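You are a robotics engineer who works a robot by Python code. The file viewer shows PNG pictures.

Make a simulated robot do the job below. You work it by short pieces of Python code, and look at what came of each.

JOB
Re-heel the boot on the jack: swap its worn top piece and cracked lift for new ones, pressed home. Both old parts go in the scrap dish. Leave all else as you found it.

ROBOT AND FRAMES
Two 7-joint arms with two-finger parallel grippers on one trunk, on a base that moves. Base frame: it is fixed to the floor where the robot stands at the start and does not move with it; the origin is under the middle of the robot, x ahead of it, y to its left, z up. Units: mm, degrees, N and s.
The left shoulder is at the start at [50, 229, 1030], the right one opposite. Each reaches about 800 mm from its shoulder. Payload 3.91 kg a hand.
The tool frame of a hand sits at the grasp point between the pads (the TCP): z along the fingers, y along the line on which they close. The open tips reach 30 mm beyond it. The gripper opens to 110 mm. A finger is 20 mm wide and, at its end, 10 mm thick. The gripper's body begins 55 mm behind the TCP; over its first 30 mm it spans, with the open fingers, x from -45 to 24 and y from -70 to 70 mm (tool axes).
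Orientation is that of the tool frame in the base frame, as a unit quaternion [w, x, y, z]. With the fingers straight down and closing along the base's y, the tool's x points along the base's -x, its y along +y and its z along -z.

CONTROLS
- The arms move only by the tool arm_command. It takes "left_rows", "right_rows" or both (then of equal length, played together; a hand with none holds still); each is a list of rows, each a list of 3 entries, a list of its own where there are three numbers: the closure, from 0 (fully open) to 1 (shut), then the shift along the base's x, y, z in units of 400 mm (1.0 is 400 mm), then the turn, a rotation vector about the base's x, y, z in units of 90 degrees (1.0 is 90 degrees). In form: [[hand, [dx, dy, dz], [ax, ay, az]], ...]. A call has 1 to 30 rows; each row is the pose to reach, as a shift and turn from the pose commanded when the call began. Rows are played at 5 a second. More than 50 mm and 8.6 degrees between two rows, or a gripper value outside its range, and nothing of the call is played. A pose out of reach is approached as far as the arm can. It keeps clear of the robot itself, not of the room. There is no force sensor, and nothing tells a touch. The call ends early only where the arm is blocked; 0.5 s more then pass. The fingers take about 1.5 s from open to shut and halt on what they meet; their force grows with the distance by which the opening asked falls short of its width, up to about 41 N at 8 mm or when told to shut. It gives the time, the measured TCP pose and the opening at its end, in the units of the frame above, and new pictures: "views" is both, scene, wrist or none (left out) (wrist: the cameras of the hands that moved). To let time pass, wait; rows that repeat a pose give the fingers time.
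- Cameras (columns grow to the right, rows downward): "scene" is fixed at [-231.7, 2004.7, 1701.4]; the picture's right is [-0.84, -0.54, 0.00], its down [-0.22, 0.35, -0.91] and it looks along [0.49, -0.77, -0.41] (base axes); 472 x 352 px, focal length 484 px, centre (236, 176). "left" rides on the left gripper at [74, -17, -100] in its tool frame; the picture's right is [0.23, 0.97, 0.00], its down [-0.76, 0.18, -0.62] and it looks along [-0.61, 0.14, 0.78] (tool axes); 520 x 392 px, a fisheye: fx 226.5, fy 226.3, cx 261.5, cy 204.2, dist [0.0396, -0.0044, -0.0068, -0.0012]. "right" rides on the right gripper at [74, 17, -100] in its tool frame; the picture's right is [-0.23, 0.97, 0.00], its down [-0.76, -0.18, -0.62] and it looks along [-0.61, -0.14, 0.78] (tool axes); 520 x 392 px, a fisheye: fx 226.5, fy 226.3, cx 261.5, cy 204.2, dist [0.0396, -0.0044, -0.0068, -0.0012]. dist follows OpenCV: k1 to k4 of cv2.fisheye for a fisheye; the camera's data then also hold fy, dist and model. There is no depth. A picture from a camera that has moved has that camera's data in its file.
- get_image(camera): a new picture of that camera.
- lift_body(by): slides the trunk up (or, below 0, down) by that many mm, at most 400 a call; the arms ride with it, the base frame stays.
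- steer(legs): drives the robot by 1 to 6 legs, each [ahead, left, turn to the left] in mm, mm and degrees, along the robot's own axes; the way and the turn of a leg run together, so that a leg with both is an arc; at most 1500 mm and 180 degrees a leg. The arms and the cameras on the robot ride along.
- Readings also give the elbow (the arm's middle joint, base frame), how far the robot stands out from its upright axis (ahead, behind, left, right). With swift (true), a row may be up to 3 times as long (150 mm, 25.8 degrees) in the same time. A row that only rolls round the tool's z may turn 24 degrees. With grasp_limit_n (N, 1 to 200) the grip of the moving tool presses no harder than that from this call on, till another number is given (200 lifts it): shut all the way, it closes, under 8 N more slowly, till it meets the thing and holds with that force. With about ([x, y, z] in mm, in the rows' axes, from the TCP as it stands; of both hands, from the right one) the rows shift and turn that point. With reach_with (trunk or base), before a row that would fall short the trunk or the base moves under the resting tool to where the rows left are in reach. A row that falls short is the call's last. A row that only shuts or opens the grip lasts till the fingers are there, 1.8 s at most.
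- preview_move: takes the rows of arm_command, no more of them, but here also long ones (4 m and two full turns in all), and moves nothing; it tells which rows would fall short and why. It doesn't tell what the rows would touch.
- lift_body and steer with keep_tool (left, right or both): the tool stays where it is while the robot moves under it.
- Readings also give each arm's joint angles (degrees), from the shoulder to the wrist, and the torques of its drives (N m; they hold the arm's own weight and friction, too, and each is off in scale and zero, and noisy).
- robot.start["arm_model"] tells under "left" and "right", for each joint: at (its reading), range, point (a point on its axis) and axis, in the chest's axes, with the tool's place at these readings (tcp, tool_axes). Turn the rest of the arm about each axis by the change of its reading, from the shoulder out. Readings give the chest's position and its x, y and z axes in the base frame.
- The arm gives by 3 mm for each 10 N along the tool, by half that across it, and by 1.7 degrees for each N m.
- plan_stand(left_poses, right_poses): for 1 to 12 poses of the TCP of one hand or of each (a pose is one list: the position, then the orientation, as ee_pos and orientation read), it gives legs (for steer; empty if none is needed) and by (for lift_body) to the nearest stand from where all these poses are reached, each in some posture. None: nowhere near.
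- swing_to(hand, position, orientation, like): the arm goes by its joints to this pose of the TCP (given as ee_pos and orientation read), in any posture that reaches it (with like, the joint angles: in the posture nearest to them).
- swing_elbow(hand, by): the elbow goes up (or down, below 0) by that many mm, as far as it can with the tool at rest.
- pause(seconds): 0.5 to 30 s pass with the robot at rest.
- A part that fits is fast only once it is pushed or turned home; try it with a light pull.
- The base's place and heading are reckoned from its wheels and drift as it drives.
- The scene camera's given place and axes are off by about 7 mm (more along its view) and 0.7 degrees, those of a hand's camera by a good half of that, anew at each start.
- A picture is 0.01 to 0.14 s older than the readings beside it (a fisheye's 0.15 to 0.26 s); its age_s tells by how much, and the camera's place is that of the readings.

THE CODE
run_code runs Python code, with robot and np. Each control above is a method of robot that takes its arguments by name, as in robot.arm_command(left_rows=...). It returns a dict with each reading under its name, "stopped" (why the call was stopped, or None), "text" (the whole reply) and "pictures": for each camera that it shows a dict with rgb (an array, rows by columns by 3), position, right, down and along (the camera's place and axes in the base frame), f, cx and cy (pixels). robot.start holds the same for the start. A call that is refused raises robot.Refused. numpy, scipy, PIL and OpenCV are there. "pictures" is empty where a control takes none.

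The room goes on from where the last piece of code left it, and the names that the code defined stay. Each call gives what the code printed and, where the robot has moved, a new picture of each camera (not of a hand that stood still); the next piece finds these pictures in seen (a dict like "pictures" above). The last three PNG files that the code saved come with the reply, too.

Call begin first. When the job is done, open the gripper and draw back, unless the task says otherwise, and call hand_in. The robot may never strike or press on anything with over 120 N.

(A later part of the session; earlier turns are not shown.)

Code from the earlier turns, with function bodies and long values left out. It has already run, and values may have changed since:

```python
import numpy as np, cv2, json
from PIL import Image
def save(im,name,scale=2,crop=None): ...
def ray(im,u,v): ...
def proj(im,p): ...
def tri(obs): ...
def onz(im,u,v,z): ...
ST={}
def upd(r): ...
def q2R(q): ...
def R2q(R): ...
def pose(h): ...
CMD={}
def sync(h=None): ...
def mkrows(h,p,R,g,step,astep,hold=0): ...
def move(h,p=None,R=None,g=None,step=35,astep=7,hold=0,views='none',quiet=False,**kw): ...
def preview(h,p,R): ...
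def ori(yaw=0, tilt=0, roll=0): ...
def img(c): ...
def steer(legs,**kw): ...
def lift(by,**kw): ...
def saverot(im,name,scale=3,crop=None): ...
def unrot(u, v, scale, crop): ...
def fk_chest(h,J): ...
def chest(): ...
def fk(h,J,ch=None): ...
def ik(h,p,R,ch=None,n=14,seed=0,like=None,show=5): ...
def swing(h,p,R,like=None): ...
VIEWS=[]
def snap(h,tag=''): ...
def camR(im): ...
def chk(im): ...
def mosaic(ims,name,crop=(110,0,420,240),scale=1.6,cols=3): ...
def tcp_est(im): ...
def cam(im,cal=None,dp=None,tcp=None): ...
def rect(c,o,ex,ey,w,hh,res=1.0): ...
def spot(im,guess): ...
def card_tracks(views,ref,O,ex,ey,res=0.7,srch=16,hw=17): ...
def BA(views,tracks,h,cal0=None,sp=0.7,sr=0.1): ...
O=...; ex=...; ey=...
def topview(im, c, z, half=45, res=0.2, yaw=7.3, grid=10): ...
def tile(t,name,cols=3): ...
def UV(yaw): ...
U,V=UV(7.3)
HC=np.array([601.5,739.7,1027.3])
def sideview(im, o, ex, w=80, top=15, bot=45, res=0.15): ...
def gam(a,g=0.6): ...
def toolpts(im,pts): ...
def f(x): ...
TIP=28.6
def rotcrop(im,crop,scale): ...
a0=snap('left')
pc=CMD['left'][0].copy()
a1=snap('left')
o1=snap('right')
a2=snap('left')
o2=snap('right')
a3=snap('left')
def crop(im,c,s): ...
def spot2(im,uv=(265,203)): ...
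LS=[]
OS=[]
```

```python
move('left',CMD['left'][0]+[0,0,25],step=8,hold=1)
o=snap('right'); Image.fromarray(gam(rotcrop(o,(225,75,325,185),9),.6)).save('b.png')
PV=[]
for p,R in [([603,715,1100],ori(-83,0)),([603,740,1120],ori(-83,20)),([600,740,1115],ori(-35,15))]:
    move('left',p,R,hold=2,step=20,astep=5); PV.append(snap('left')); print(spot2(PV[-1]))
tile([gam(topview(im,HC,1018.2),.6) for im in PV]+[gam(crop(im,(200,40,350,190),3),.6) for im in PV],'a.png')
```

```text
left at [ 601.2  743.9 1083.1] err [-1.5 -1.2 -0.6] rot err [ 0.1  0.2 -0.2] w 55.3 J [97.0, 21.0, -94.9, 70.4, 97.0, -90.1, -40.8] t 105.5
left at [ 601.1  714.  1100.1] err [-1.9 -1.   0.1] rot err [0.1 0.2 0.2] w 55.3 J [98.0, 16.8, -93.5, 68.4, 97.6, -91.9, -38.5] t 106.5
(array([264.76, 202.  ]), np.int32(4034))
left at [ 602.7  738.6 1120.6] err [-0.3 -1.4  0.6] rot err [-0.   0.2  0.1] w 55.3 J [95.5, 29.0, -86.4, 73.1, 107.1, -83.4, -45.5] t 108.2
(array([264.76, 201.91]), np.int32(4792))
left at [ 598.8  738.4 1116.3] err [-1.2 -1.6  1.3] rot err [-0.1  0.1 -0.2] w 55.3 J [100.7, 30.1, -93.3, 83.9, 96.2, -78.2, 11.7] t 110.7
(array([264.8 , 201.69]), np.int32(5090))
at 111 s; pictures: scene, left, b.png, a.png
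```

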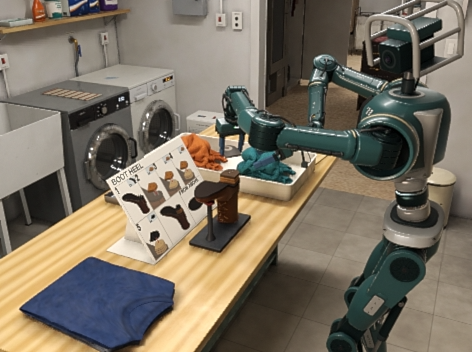

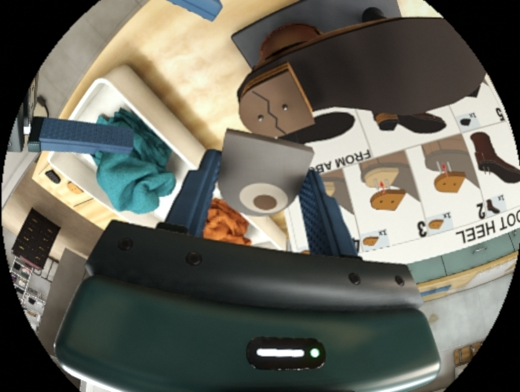

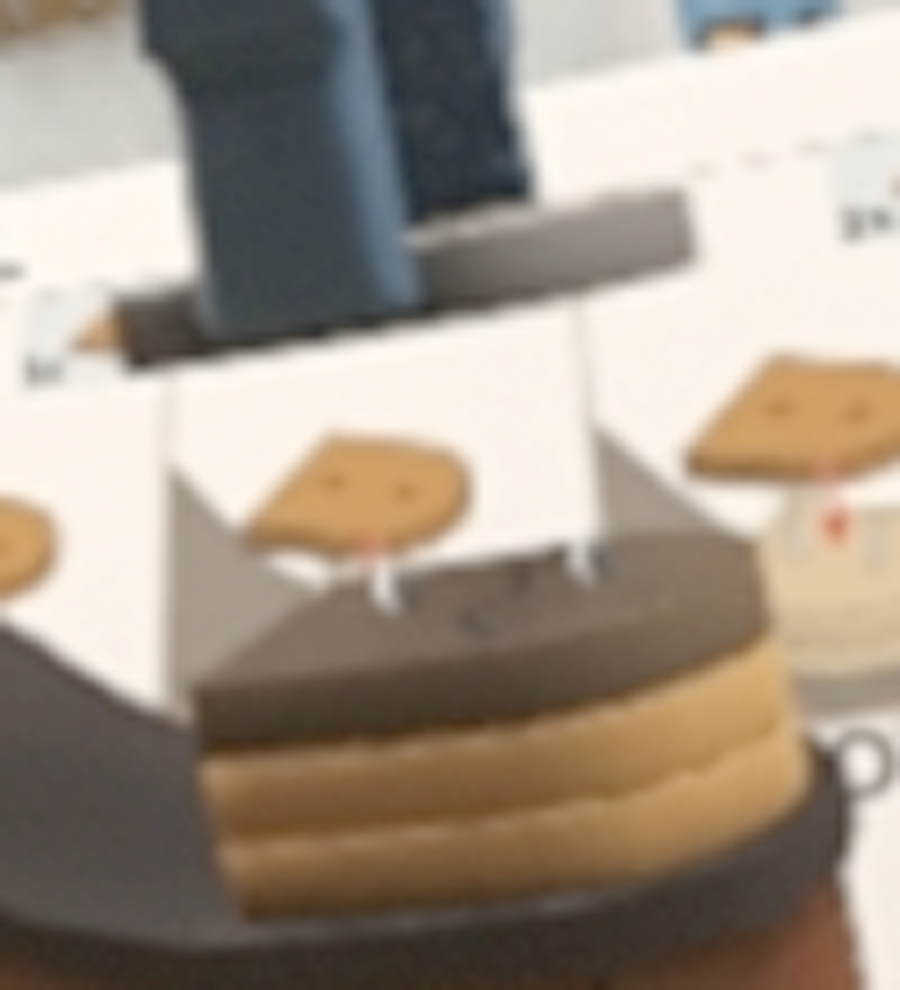

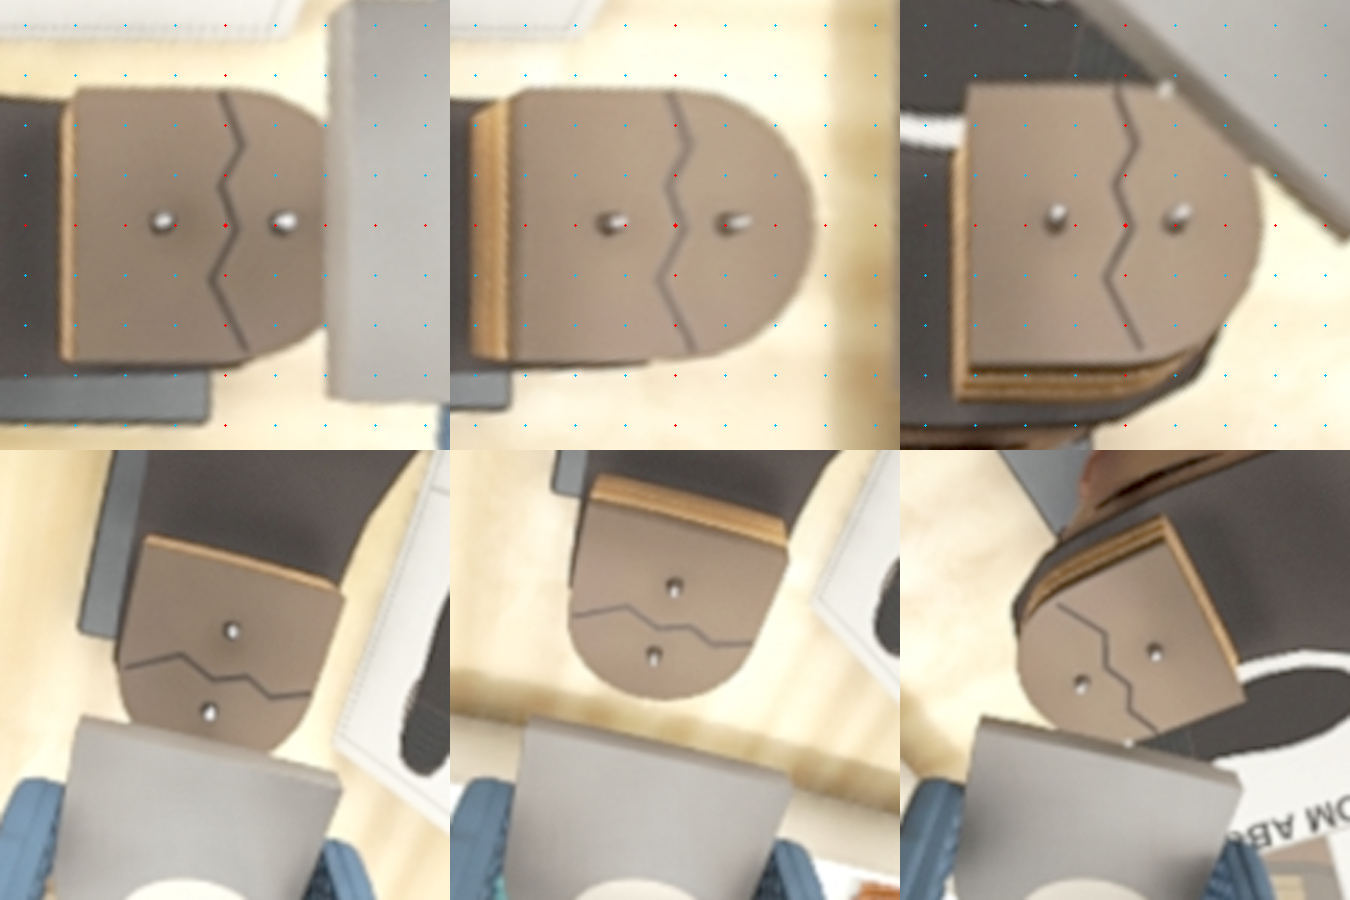

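```python
move('left',[540,830,1180],ori(-20,10),step=25,astep=5,hold=1); print(spot2(snap('left')))
move('right',[500,560,1200],ori(30,40))
move('right',[540,480,1200],ori(50,10))
r=steer([[0,210,0]])
print(spot2(snap('left')))
for z in (1040,1130): ik('right',np.array([602,740.,z]),ori(97,0),show=1); ik('right',np.array([602,740.,z]),ori(-83,0),like=[95,20,-95,70,97,-90,135])
```

```text
left at [ 538.5  826.9 1180. ] err [-1.5 -3.1  0. ] rot err [-0.1 -0.  -0. ] w 55.3 J [108.3, 44.1, -91.4, 94.1, 100.2, -91.0, 23.5] t 112.5
(array([264.73, 201.7 ]), np.int32(4936))
right at [ 499.6  561.6 1202.6] err [-0.4  1.6  2.6] rot err [-0.2 -0.   0.2] w 110.1 J [131.9, 36.0, -109.7, 125.1, 82.8, -59.5, 71.3] t 114.0
right at [ 538.5  479.2 1202.2] err [-1.5 -0.8  2.2] rot err [-0.2  0.1  0.2] w 110.1 J [125.6, 39.2, -108.0, 100.1, 115.2, -81.4, 13.8] t 115.8
clock: 118.4
left_ee_pos: [514.7, 1033.8, 1180.1]
left_orientation: [0.086, 0.174, 0.981, -0.016]
left_width: 55.3
left_joint angles: [110.2, 44.0, -93.5, 93.8, 101.4, -90.2, 23.1]
left_joint torques: [9.32, -1.11, 5.71, -1.88, -0.05, 0.19, 0.08]
left_elbow: [256.8, 1238.2, 1312.7]
right_ee_pos: [513.9, 688.8, 1202.5]
right_orientation: [0.078, -0.422, 0.902, 0.036]
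right_width: 110.1
right_joint angles: [125.7, 39.2, -108.0, 100.1, 115.2, -81.4, 13.9]
right_joint torques: [14.82, -1.27, 8.16, -2.6, -0.01, 0.25, -0.02]
right_elbow: [347.5, 400.5, 1375.2]
trunk travel left (down, up): [-452.0, 51.0]
robot x, y, heading: [36.5, 777.9, 7.1]
stands out: [542.0, 295.0, 493.0, 479.0]
chest position: [38.0, 774.5, 1230.8]
chest axes: [[0.9924, 0.1227, 0.0], [-0.1227, 0.9924, 0.0005], [0.0001, -0.0005, 1.0]]
(array([264.53, 201.64]), np.int32(5070))
  J [ 94.  21. -96.  71.  95. -86. -40.] err 0.0 margin 29.0 elbow [ 421.  500. 1247.]
  J [ 93.  21. -96.  71.  95. -87. 140.] err 0.0 margin 28.0 elbow [ 421.  500. 1246.]
  J [105.  19. -98.  68. 104. -92. -42.] err 0.0 margin 23.0 elbow [ 414.  506. 1304.]
  J [101.  20. -93.  68.  99. -95. 139.] err 0.0 margin 20.0 elbow [ 417.  505. 1289.]
at 118 s; pictures: scene, right, left
```

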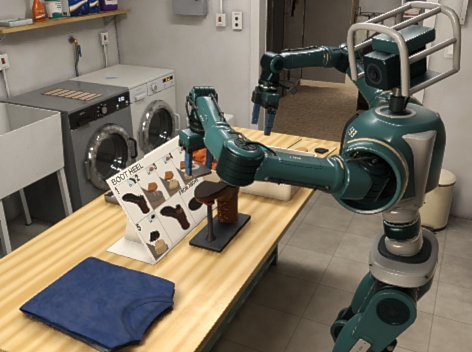

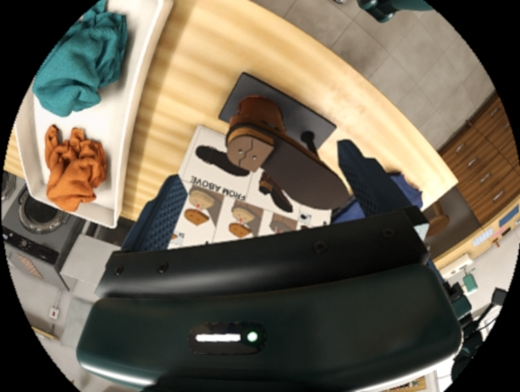

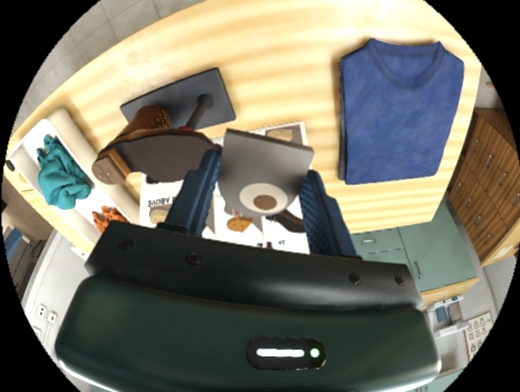

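```python
def spot2(im,uv=(265,202)):
    g=cv2.resize(im['rgb'].astype(np.uint8),None,fx=4,fy=4,interpolation=cv2.INTER_CUBIC).astype(float)
    x0,y0=int(uv[0]*4)-100,int(uv[1]*4)-100; s=g[y0:y0+200,x0:x0+200]; lum=s.mean(2)
    th=(lum[92:108,92:108].mean()+lum[50:60,70:100].mean())/2
    n,lab,stt,cen=cv2.connectedComponentsWithStats((lum<th).astype(np.uint8)); i=lab[100,100]
    return ((cen[i]+[x0,y0]+.5)/4-.5).round(2),int(stt[i][4])
print([spot2(v) for v in (a3,PV[0],PV[2],VIEWS[-1])])
RV=[]
for p,R in [([630,790,1180],ori(7,10)),([580,740,1110],ori(7,35)),([602,740,1100],ori(7,0)),([602,740,1100],ori(-40,0)),([602,730,1090],ori(-83,0)),([605,750,1160],ori(-83,10)),([602,740,1100],ori(50,0)),([600,720,1120],ori(60,25)),([602,730,1100],ori(97,25)),([602,745,1150],ori(97,-8)),([602,745,1075],ori(97,0))]:
    move('right',p,R,hold=2,quiet=True); RV.append(snap('right')); print(ST['right_joint angles'],(pose('right')[0]-p).round(1))
mosaic(RV,'a.png',cols=4,scale=1.25)
```

```text
[(array([264.76, 202.  ]), 4580), (array([264.77, 202.  ]), 4548), (array([264.76, 201.78]), 4439), (array([264.56, 201.75]), 4333)]
[116.4, 9.3, -112.9, 59.8, 114.4, -81.5, 45.4] [-1.6 -2.4 -1.8]
[124.2, 25.7, -125.7, 106.9, 77.1, -55.9, 85.4] [-1.  -1.3 -0.3]
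[110.9, 17.7, -115.5, 70.0, 115.3, -80.2, 45.6] [-0.3 -0.8 -0.5]
[113.7, 16.0, -121.1, 69.8, 120.3, -77.4, 91.2] [-1.3 -1.4 -1.7]
[114.7, 17.0, -124.3, 71.8, 121.8, -74.6, 133.3] [ 0.  -0.2 -0.8]
[119.5, 6.8, -124.4, 60.2, 123.3, -88.5, 132.1] [ 0.1 -0.2 -1.2]
[107.0, 19.3, -108.6, 70.3, 109.5, -83.7, 4.3] [ 0.  -1.1 -0.3]
[107.1, 38.4, -103.8, 90.4, 104.5, -62.1, -3.1] [-0.2 -0.2 -0.5]
[98.3, 33.3, -96.9, 75.8, 116.3, -73.1, -50.9] [ 0.3 -2.1 -0.3]
[111.0, 13.6, -107.0, 64.1, 108.1, -94.6, -42.9] [-0.8 -0.7  0. ]
[103.3, 18.9, -106.9, 69.9, 106.3, -83.1, -41.9] [ 1.6 -3.1 -1.1]
at 140 s; pictures: scene, right, a.png
```

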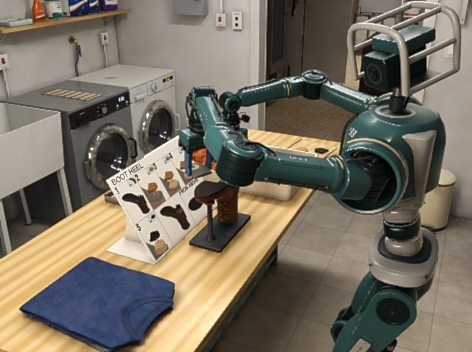

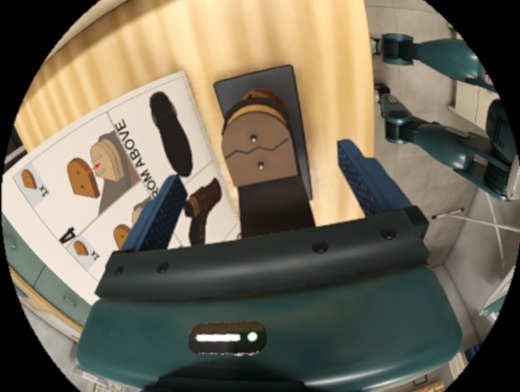

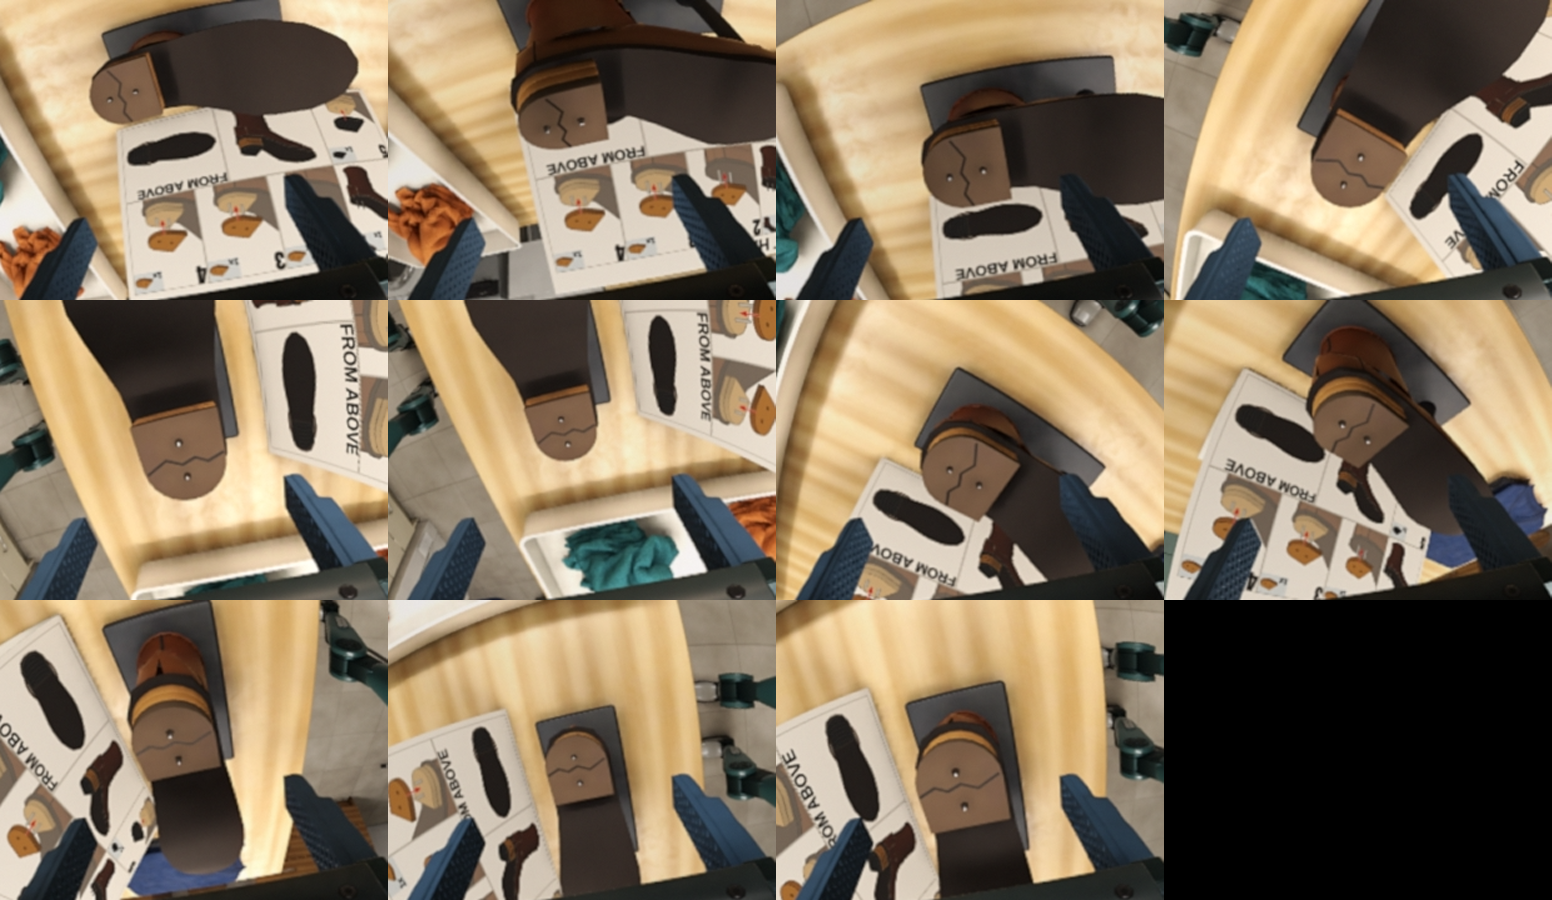

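```python
def plane_tracks(views,ref,O,ex,ey,W,H,pts,res=0.25,srch=24,hw=22,thr=0.8,blur=2.0):
    gs=[cv2.GaussianBlur(cv2.cvtColor(rect(cam(im),O,ex,ey,W,H,res)[0],cv2.COLOR_RGB2GRAY),(0,0),blur) for im in views]
    tracks=[]
    for x,y in (np.array(pts)/res).astype(int):
        T=gs[ref][y-hw:y+hw+1,x-hw:x+hw+1]; tr={}
        for i,g in enumerate(gs):
            m=cv2.matchTemplate(g[y-hw-srch:y+hw+srch+1,x-hw-srch:x+hw+srch+1],T,cv2.TM_CCOEFF_NORMED)
            _,mx,_,(a,b)=cv2.minMaxLoc(m)
            if mx<thr or a in(0,2*srch) or b in(0,2*srch): continue
            da=.5*(m[b,a-1]-m[b,a+1])/(m[b,a-1]-2*m[b,a]+m[b,a+1]); db=.5*(m[b-1,a]-m[b+1,a])/(m[b-1,a]-2*m[b,a]+m[b+1,a])
            tr[i]=proj(cam(views[i]),O+(x+a-srch+da)*res*ex+(y+b-srch+db)*res*ey)
        if len(tr)>=3: tracks.append((O+x*res*ex+y*res*ey,tr))
    return tracks
CARD=(O.copy(),ex.copy(),ey.copy())
tr=card_tracks(RV,0,O,ex,ey,srch=22); print(len(tr))
X,dps=BA(RV,tr,'right')
tile([gam(topview(RV[i],HC,1018.2),.6) for i in (0,2,4,6,8,10)],'a.png')
```

```text
42
cal [-1.15  3.42 -4.6  -0.14 -0.13 -0.06] sd [0.63 0.57 1.45 0.07 0.06 0.17] rms 2.41
at 140 s; pictures: a.png
```

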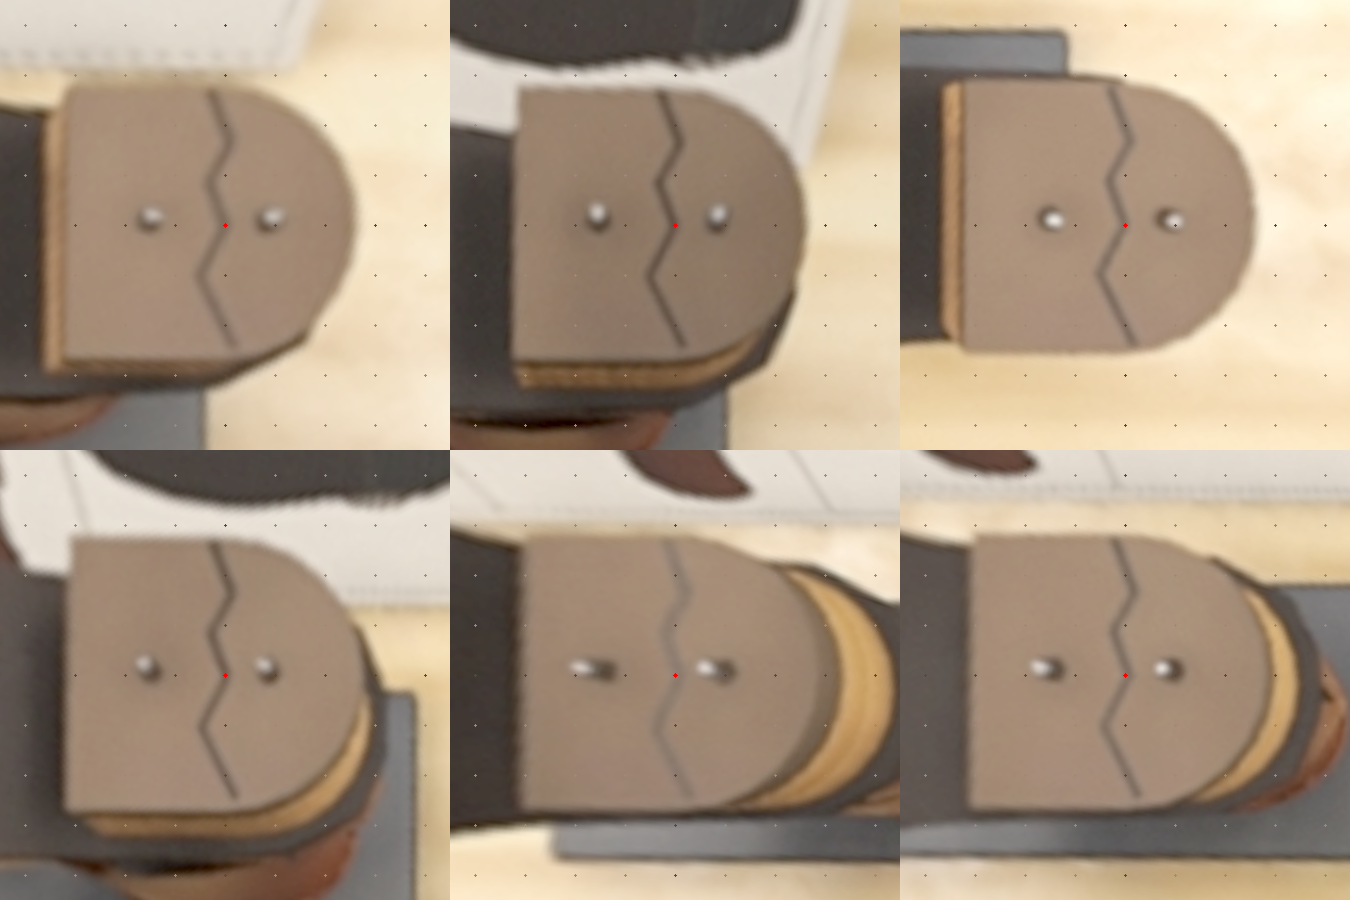

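```python
def prune(views,tr,X,th=1.0):
    out=[]
    for (x0,t),x in zip(tr,X):
        t2={i:uv for i,uv in t.items() if np.linalg.norm(proj(cam(views[i]),x)-uv)<th}
        if len(t2)>=3: out.append((x,t2))
    return out
tr=card_tracks(RV,0,O,ex,ey,srch=16)
o_=np.array([HC[0],HC[1],1018.2])+45*U+45*V
tr2=plane_tracks(RV,2,o_,-V,-U,90,90,[(46,28.5),(41.5,36.5),(45,45),(40,55)],thr=0.75); print([len(t[1]) for t in tr2])
tr=tr+tr2
X,dps=BA(RV,tr,'right'); tr=prune(RV,tr,X); X,dps=BA(RV,tr,'right'); print(X[-4:].round(2))
tile([gam(topview(RV[i],HC,X[-4:,2].mean()),.6) for i in (0,2,4,6,8,10)],'a.png')
im=RV[5]; a=cv2.resize(im['rgb'].astype(np.uint8),None,fx=5,fy=5,interpolation=cv2.INTER_CUBIC)
for u,v in toolpts(im,[[x,y,z] for x in(-9.2,9.2) for y in(-55.9,55.9) for z in (28.6,20,10,0)]):
    cv2.circle(a,(int((u+.5)*5),int((v+.5)*5)),2,(255,0,0),-1)
Image.fromarray(gam(a[600:1250,600:2000])).save('b.png')
```

```text
[11, 11, 10, 11]
cal [-1.28  2.93 -4.81 -0.21 -0.11 -0.12] sd [0.6  0.41 1.38 0.05 0.05 0.14] rms 0.81
cal [-1.29  2.89 -4.8  -0.22 -0.1  -0.15] sd [0.6  0.41 1.38 0.05 0.05 0.14] rms 0.36
[[ 618.45  740.48 1017.64]
 [ 609.9   743.9  1017.66]
 [ 601.77  739.38 1017.73]
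 [ 591.21  742.98 1017.67]]
at 140 s; pictures: a.png, b.png
```

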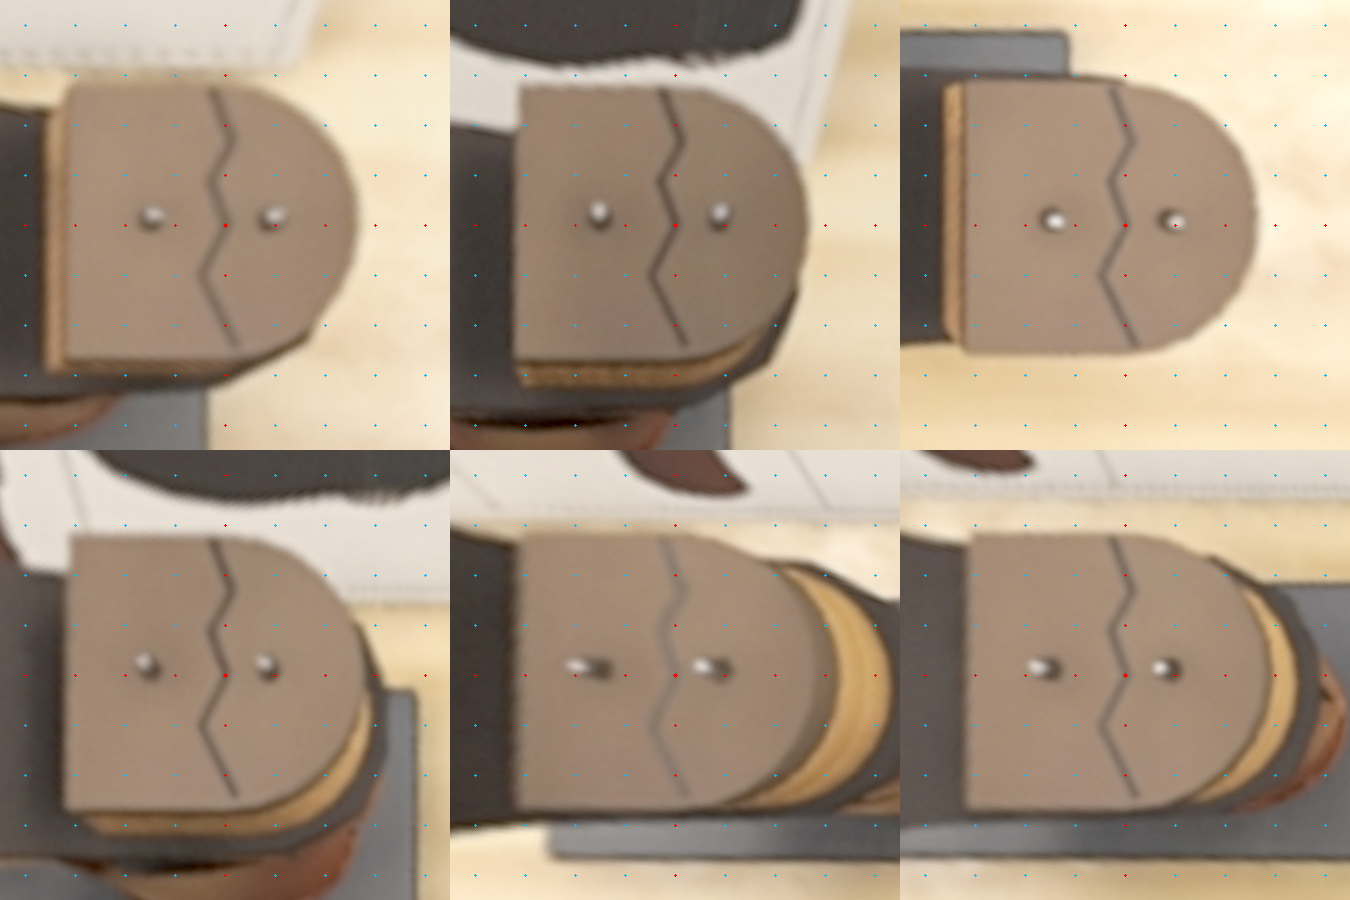

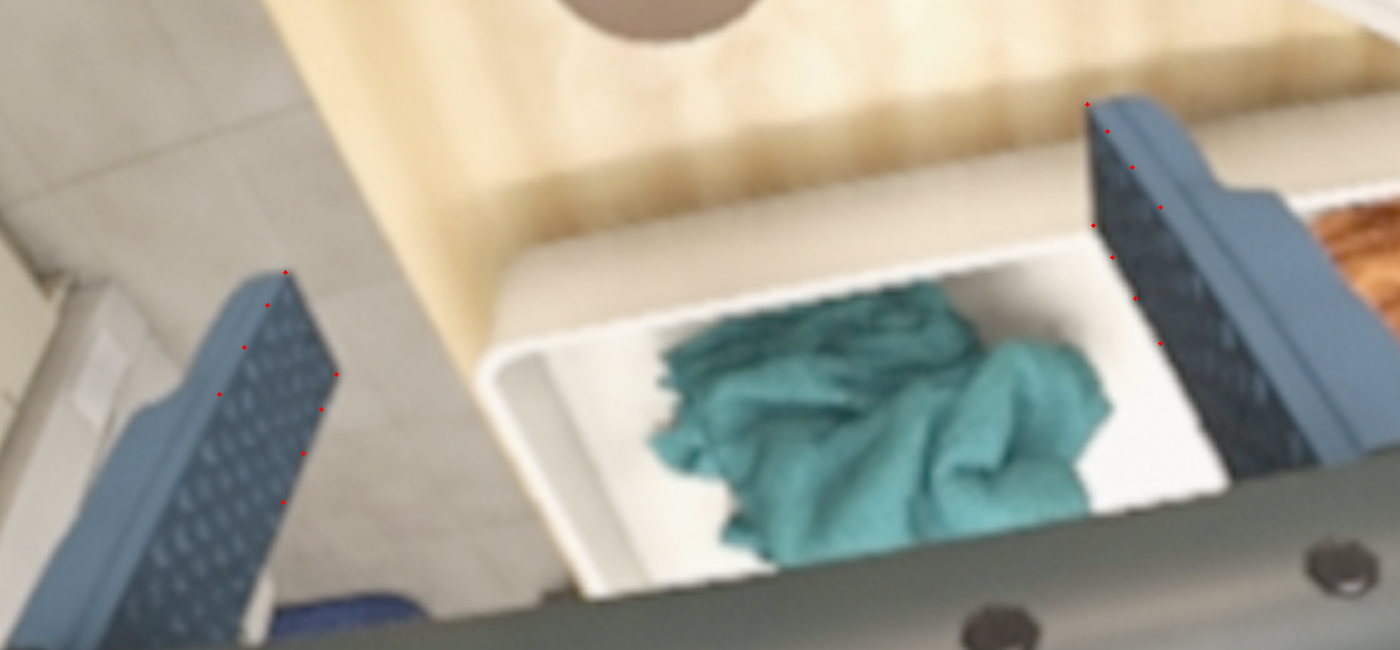

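```python
HC2=np.array([HC[0],HC[1],1017.6])+0.7*U+2.5*V
pOL=HC2-105*U+55*V+[0,0,72]; ROL=ori(-12,66)
ik('left',pOL,ROL,like=ST['left_joint angles'])
move('left',[500,900,1150],ori(-15,45),step=25,astep=5)
move('left',pOL,ROL,step=25,astep=5,hold=2)
RHr=ori(97.1,0)
pg=HC2+4*V+[0,0,-7.6+TIP]
move('right',pg+[0.3,1.0,15.7],RHr,g=0.3,step=15,hold=2)
move('right',pg+[0.3,1.0,0.7],RHr,step=5,hold=3)
a=snap('right'); print(tcp_est(a)[0]-pg, fk('right',a['J'])[0]-pg)
o=snap('left'); print(spot2(o))
Image.fromarray(gam(rotcrop(o,(180,30,340,150),6),.7)).save('a.png')
tile([gam(topview(a,HC2,1017.6,res=0.15))],'b.png',1)
```

```text
J [ 80.  17. -95. 122.  12. -86.  90.] err 0.0 margin 22.0 elbow [ 346. 1119. 1180.]
left at [ 500.1  902.2 1149.4] err [ 0.1  2.2 -0.6] rot err [-0.1  0.1 -0.2] w 55.3 J [103.7, 40.0, -94.8, 123.7, 59.3, -67.9, 70.3] t 141.8
left at [ 490.1  783.9 1089.8] err [-0.6  0.4  0.2] rot err [ 0.   0.1 -0. ] w 55.3 J [91.9, 15.6, -104.8, 122.5, 17.0, -83.1, 101.3] t 144.0
right at [ 601.6  747.3 1053.9] err [-0.1  0.1 -0.4] rot err [-0.3  0.2  0. ] w 77.0 J [101.6, 18.4, -107.8, 69.9, 105.4, -81.1, -41.3] t 144.9
right at [ 601.5  746.4 1038.3] err [-0.2 -0.8 -1. ] rot err [-0.3  0.2  0. ] w 77.0 J [100.0, 18.3, -108.1, 70.0, 104.3, -79.8, -41.1] t 146.2
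[-0.27255192  0.20381867 -0.04555528] [-0.93570734  0.16137263  0.69372125]
(array([264.6 , 201.85]), 4544)
at 146 s; pictures: scene, right, left, a.png, b.png
```

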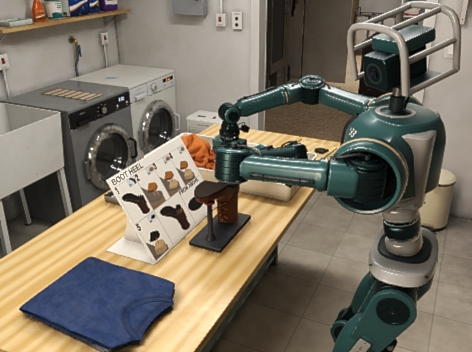

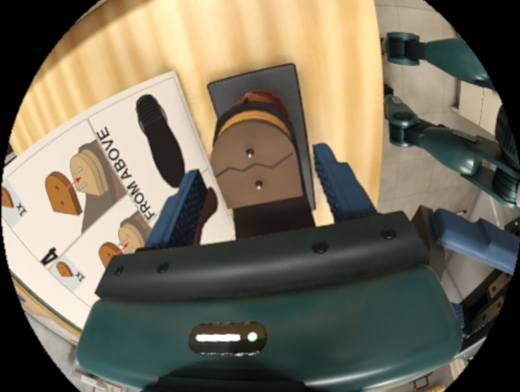

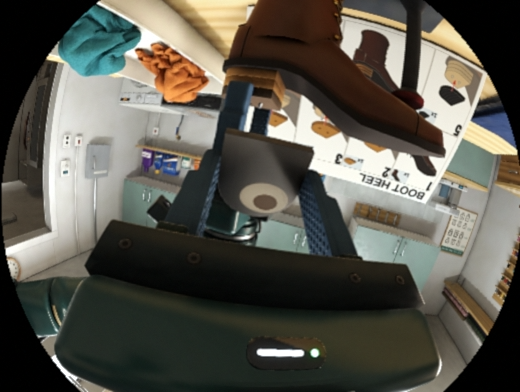

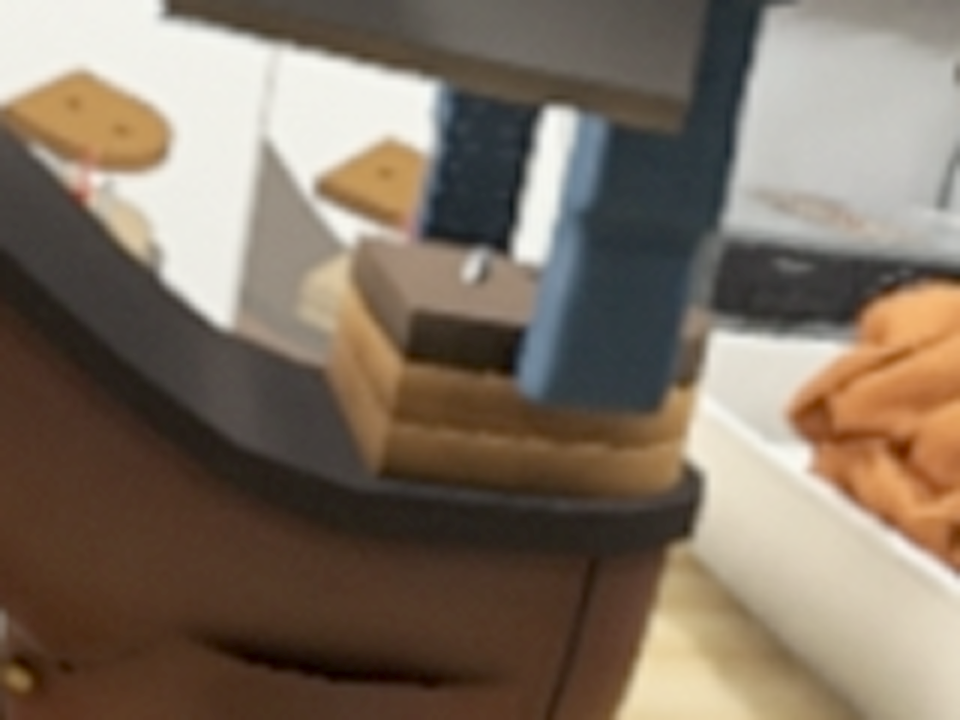

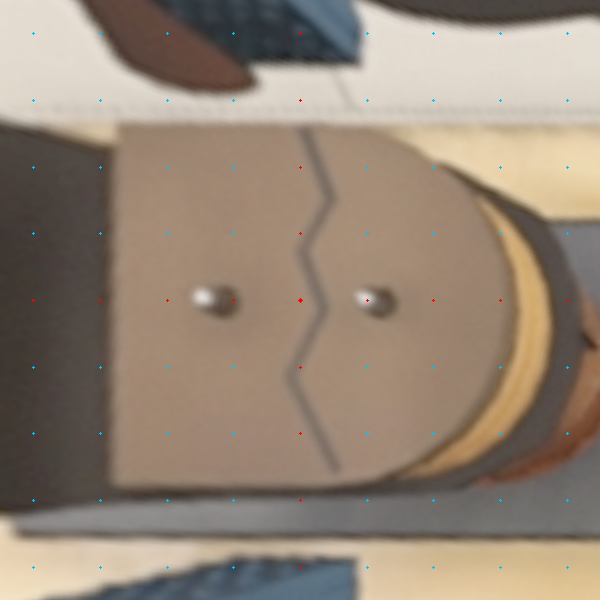

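```python
move('right',g=1-58/110,hold=4)
o=snap('left'); a=snap('right')
Image.fromarray(gam(rotcrop(o,(210,55,300,125),10),.6)).save('a.png')
Image.fromarray(gam(crop(a,(180,90,350,230),5),.7)).save('b.png')
```

```text
right at [ 601.3  746.6 1038.2] err [-0.4 -0.6 -1.1] rot err [-0.1 -0.1 -0.1] w 58.0 J [100.1, 18.4, -108.1, 70.4, 104.1, -79.5, -40.9] t 147.8
at 148 s; pictures: scene, right, a.png, b.png
```

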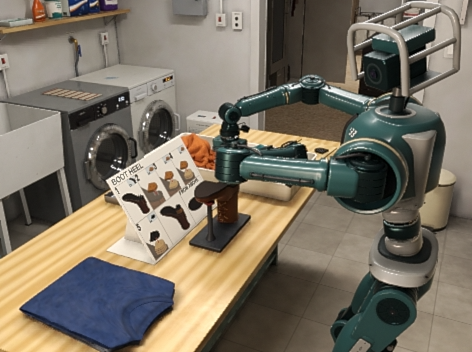

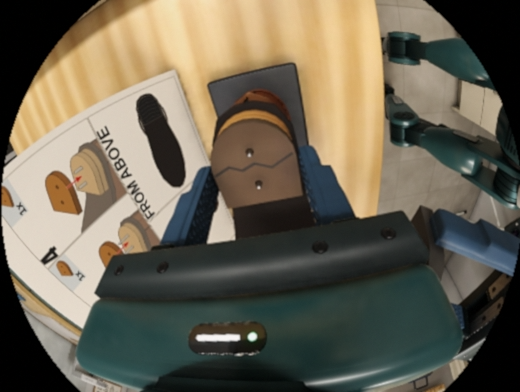

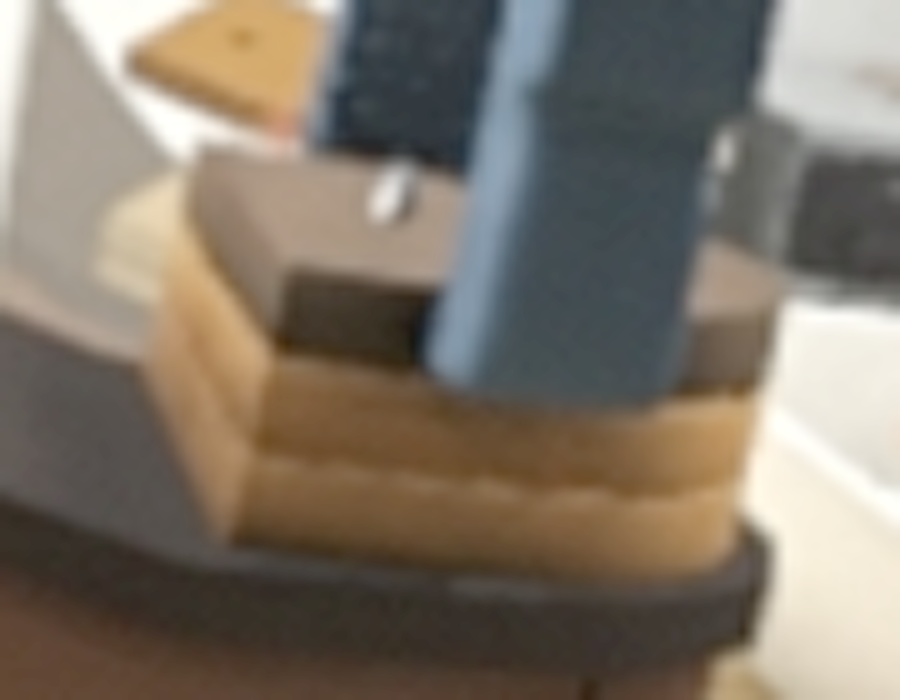

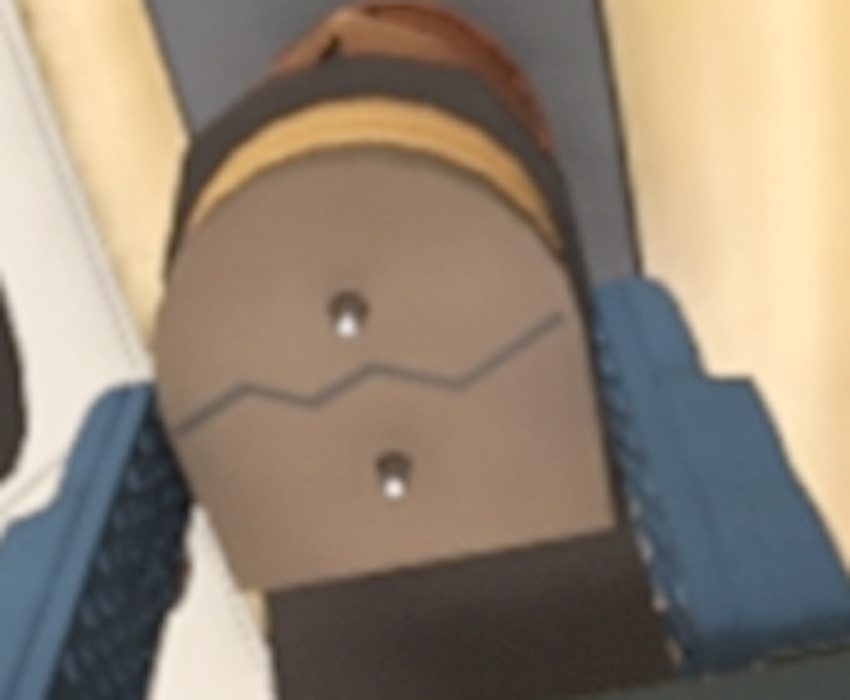

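```python
move('right',g=1,hold=5,grasp_limit_n=25)
def track(ref,im,box):
    g0=cv2.cvtColor(ref['rgb'].astype(np.uint8),cv2.COLOR_RGB2GRAY); g1=cv2.cvtColor(im['rgb'].astype(np.uint8),cv2.COLOR_RGB2GRAY)
    x0,y0,x1,y1=box; s=8
    T=cv2.resize(g0[y0:y1,x0:x1],None,fx=4,fy=4,interpolation=cv2.INTER_CUBIC); I=cv2.resize(g1[y0-s:y1+s,x0-s:x1+s],None,fx=4,fy=4,interpolation=cv2.INTER_CUBIC)
    m=cv2.matchTemplate(I,T,cv2.TM_CCOEFF_NORMED); _,mx,_,(a,b)=cv2.minMaxLoc(m); return (a/4-s,b/4-s,round(mx,2))
A0=snap('right'); BOXR=(220,158,290,176); OS=[]
print(ST['right_joint torques'])
for k in range(6):
    move('right',CMD['right'][0]+[0,0,1.5],step=1.5,hold=2); print(ST['right_joint torques'])
    OS.append(snap('left')); print(track(A0,snap('right'),BOXR))
    if ST['right_width']<50: break
tile([gam(rotcrop(o,(210,55,300,130),5.5),.6) for o in OS],'a.png',3)
```

```text
right at [ 601.3  746.6 1038.2] err [-0.4 -0.6 -1.1] rot err [-0.1 -0.1 -0.1] w 55.0 J [100.1, 18.4, -108.1, 70.4, 104.1, -79.5, -40.9] t 149.4
[20.1, -0.02, 7.56, -1.09, -0.04, 0.0, -0.01]
right at [ 600.2  747.  1039.3] err [-1.5 -0.2 -1.5] rot err [-0.1 -0.1 -0.1] w 55.0 J [100.1, 18.5, -108.0, 70.3, 104.2, -79.6, -41.0] t 150.5
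[20.44, 1.23, 7.41, -1.43, -0.25, -0.17, 0.0]
(0.0, 0.0, 0.99)
right at [ 601.8  747.8 1041.3] err [ 0.1  0.6 -1. ] rot err [ 0.1 -0.1 -0.1] w 55.0 J [100.2, 18.5, -107.9, 70.2, 104.3, -79.8, -41.1] t 151.2
[20.91, 1.99, 7.28, -1.63, -0.46, -0.36, -0.04]
(0.0, 0.0, 0.98)
right at [ 601.4  746.1 1042.2] err [-0.3 -1.1 -1.6] rot err [ 0.1 -0.1  0. ] w 55.0 J [100.4, 18.7, -107.8, 70.4, 104.3, -79.8, -41.1] t 151.9
[20.95, 2.41, 6.67, -1.77, -0.47, -0.7, -0.05]
(0.0, 0.0, 0.98)
right at [ 601.   746.1 1043.4] err [-0.7 -1.1 -1.9] rot err [ 0.2 -0.2  0. ] w 55.0 J [100.4, 18.8, -107.7, 70.6, 104.3, -79.9, -41.0] t 152.6
[21.64, 2.22, 7.0, -1.8, -0.41, -0.75, 0.03]
(0.0, 0.0, 0.98)
right at [ 601.   746.4 1044.3] err [-0.7 -0.8 -2.5] rot err [ 0.2 -0.2  0. ] w 55.0 J [100.6, 18.8, -107.6, 70.7, 104.4, -80.0, -40.9] t 153.3
[21.22, 2.15, 6.86, -1.67, -0.45, -0.72, 0.0]
(0.0, 0.0, 0.98)
right at [ 601.6  748.  1047.3] err [-0.1  0.8 -1. ] rot err [ 0.1 -0.1 -0. ] w 55.0 J [100.7, 18.7, -107.5, 70.4, 104.5, -80.3, -41.1] t 154.0
[21.08, 1.63, 7.04, -1.67, -0.48, -0.51, -0.04]
(0.0, 0.0, 0.98)
at 154 s; pictures: scene, right, a.png
```

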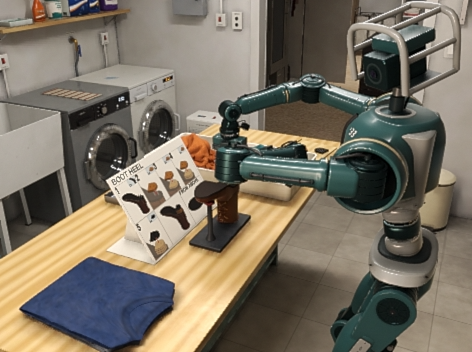

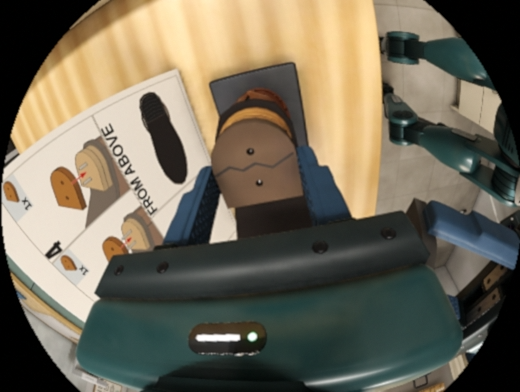

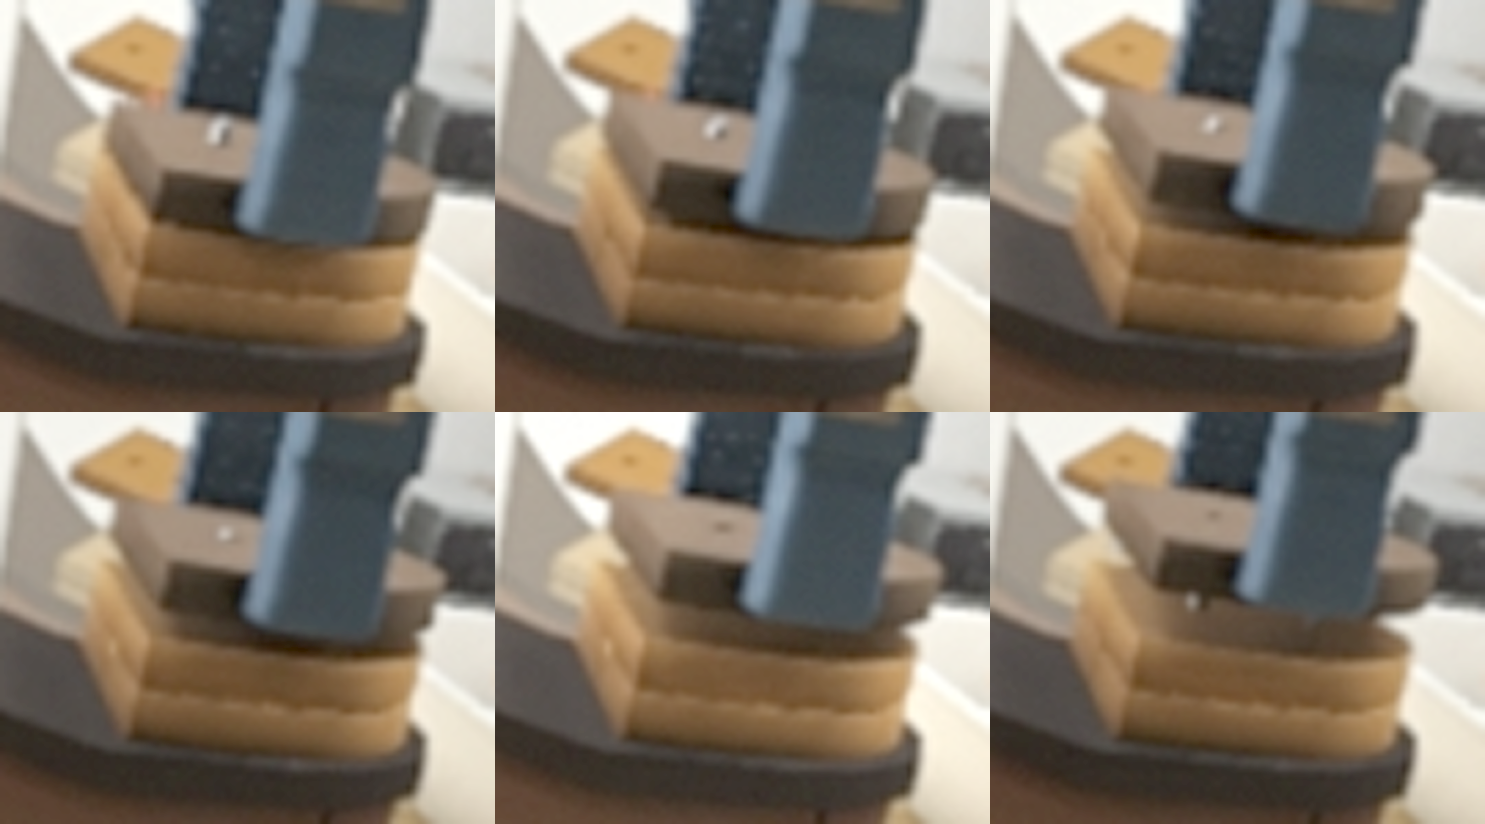

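```python
OS=[]
for k in range(6):
    move('right',CMD['right'][0]+[0,0,2.0 if k<5 else 10],step=2 if k<5 else 4,hold=2); print(ST['right_joint torques'])
    OS.append(snap('left')); print(track(A0,snap('right'),BOXR))
    if ST['right_width']<50: break
tile([gam(rotcrop(o,(210,55,300,130),5.5),.6) for o in OS],'a.png',3)
```

```text
right at [ 601.9  746.7 1049.2] err [ 0.2 -0.5 -1.1] rot err [ 0.2 -0.2  0. ] w 55.0 J [100.8, 18.8, -107.4, 70.5, 104.5, -80.4, -41.1] t 154.7
[21.17, 2.06, 7.17, -2.03, -0.47, -0.62, 0.0]
(0.0, 0.0, 0.98)
right at [ 601.9  746.3 1050.3] err [ 0.2 -0.9 -2. ] rot err [ 0.1 -0.1 -0. ] w 55.0 J [100.9, 18.6, -107.2, 70.1, 104.7, -80.8, -41.2] t 155.4
[21.33, 1.33, 7.56, -2.14, -0.5, -0.52, -0.05]
(0.0, 0.0, 0.98)
right at [ 603.6  746.8 1053.3] err [ 1.9 -0.4 -1. ] rot err [-0. -0. -0.] w 55.0 J [101.1, 18.6, -107.2, 69.9, 104.7, -81.2, -41.4] t 156.2
[20.09, 0.31, 7.59, -1.57, -0.09, -0.22, -0.07]
(0.0, 0.0, 0.98)
right at [ 602.   746.1 1055.8] err [ 0.3 -1.1 -0.5] rot err [-0. -0. -0.] w 55.0 J [101.3, 18.6, -107.0, 69.9, 104.7, -81.4, -41.4] t 156.9
[19.95, 0.23, 7.69, -1.25, -0.07, -0.01, -0.01]
(0.0, 0.0, 0.98)
right at [ 602.3  745.5 1057.4] err [ 0.6 -1.7 -0.9] rot err [-0. -0. -0.] w 55.0 J [101.5, 18.8, -106.9, 70.2, 104.8, -81.6, -41.3] t 157.6
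[20.11, -0.17, 7.67, -1.44, -0.08, -0.05, -0.06]
(0.0, 0.0, 0.98)
right at [ 602.4  746.1 1067.5] err [ 0.7 -1.1 -0.8] rot err [-0. -0. -0.] w 55.0 J [103.5, 18.6, -107.9, 70.0, 106.8, -82.0, -41.7] t 158.7
[19.82, -0.1, 7.79, -1.47, -0.08, -0.04, -0.02]
(0.0, 0.0, 0.98)
at 159 s; pictures: scene, right, a.png
```

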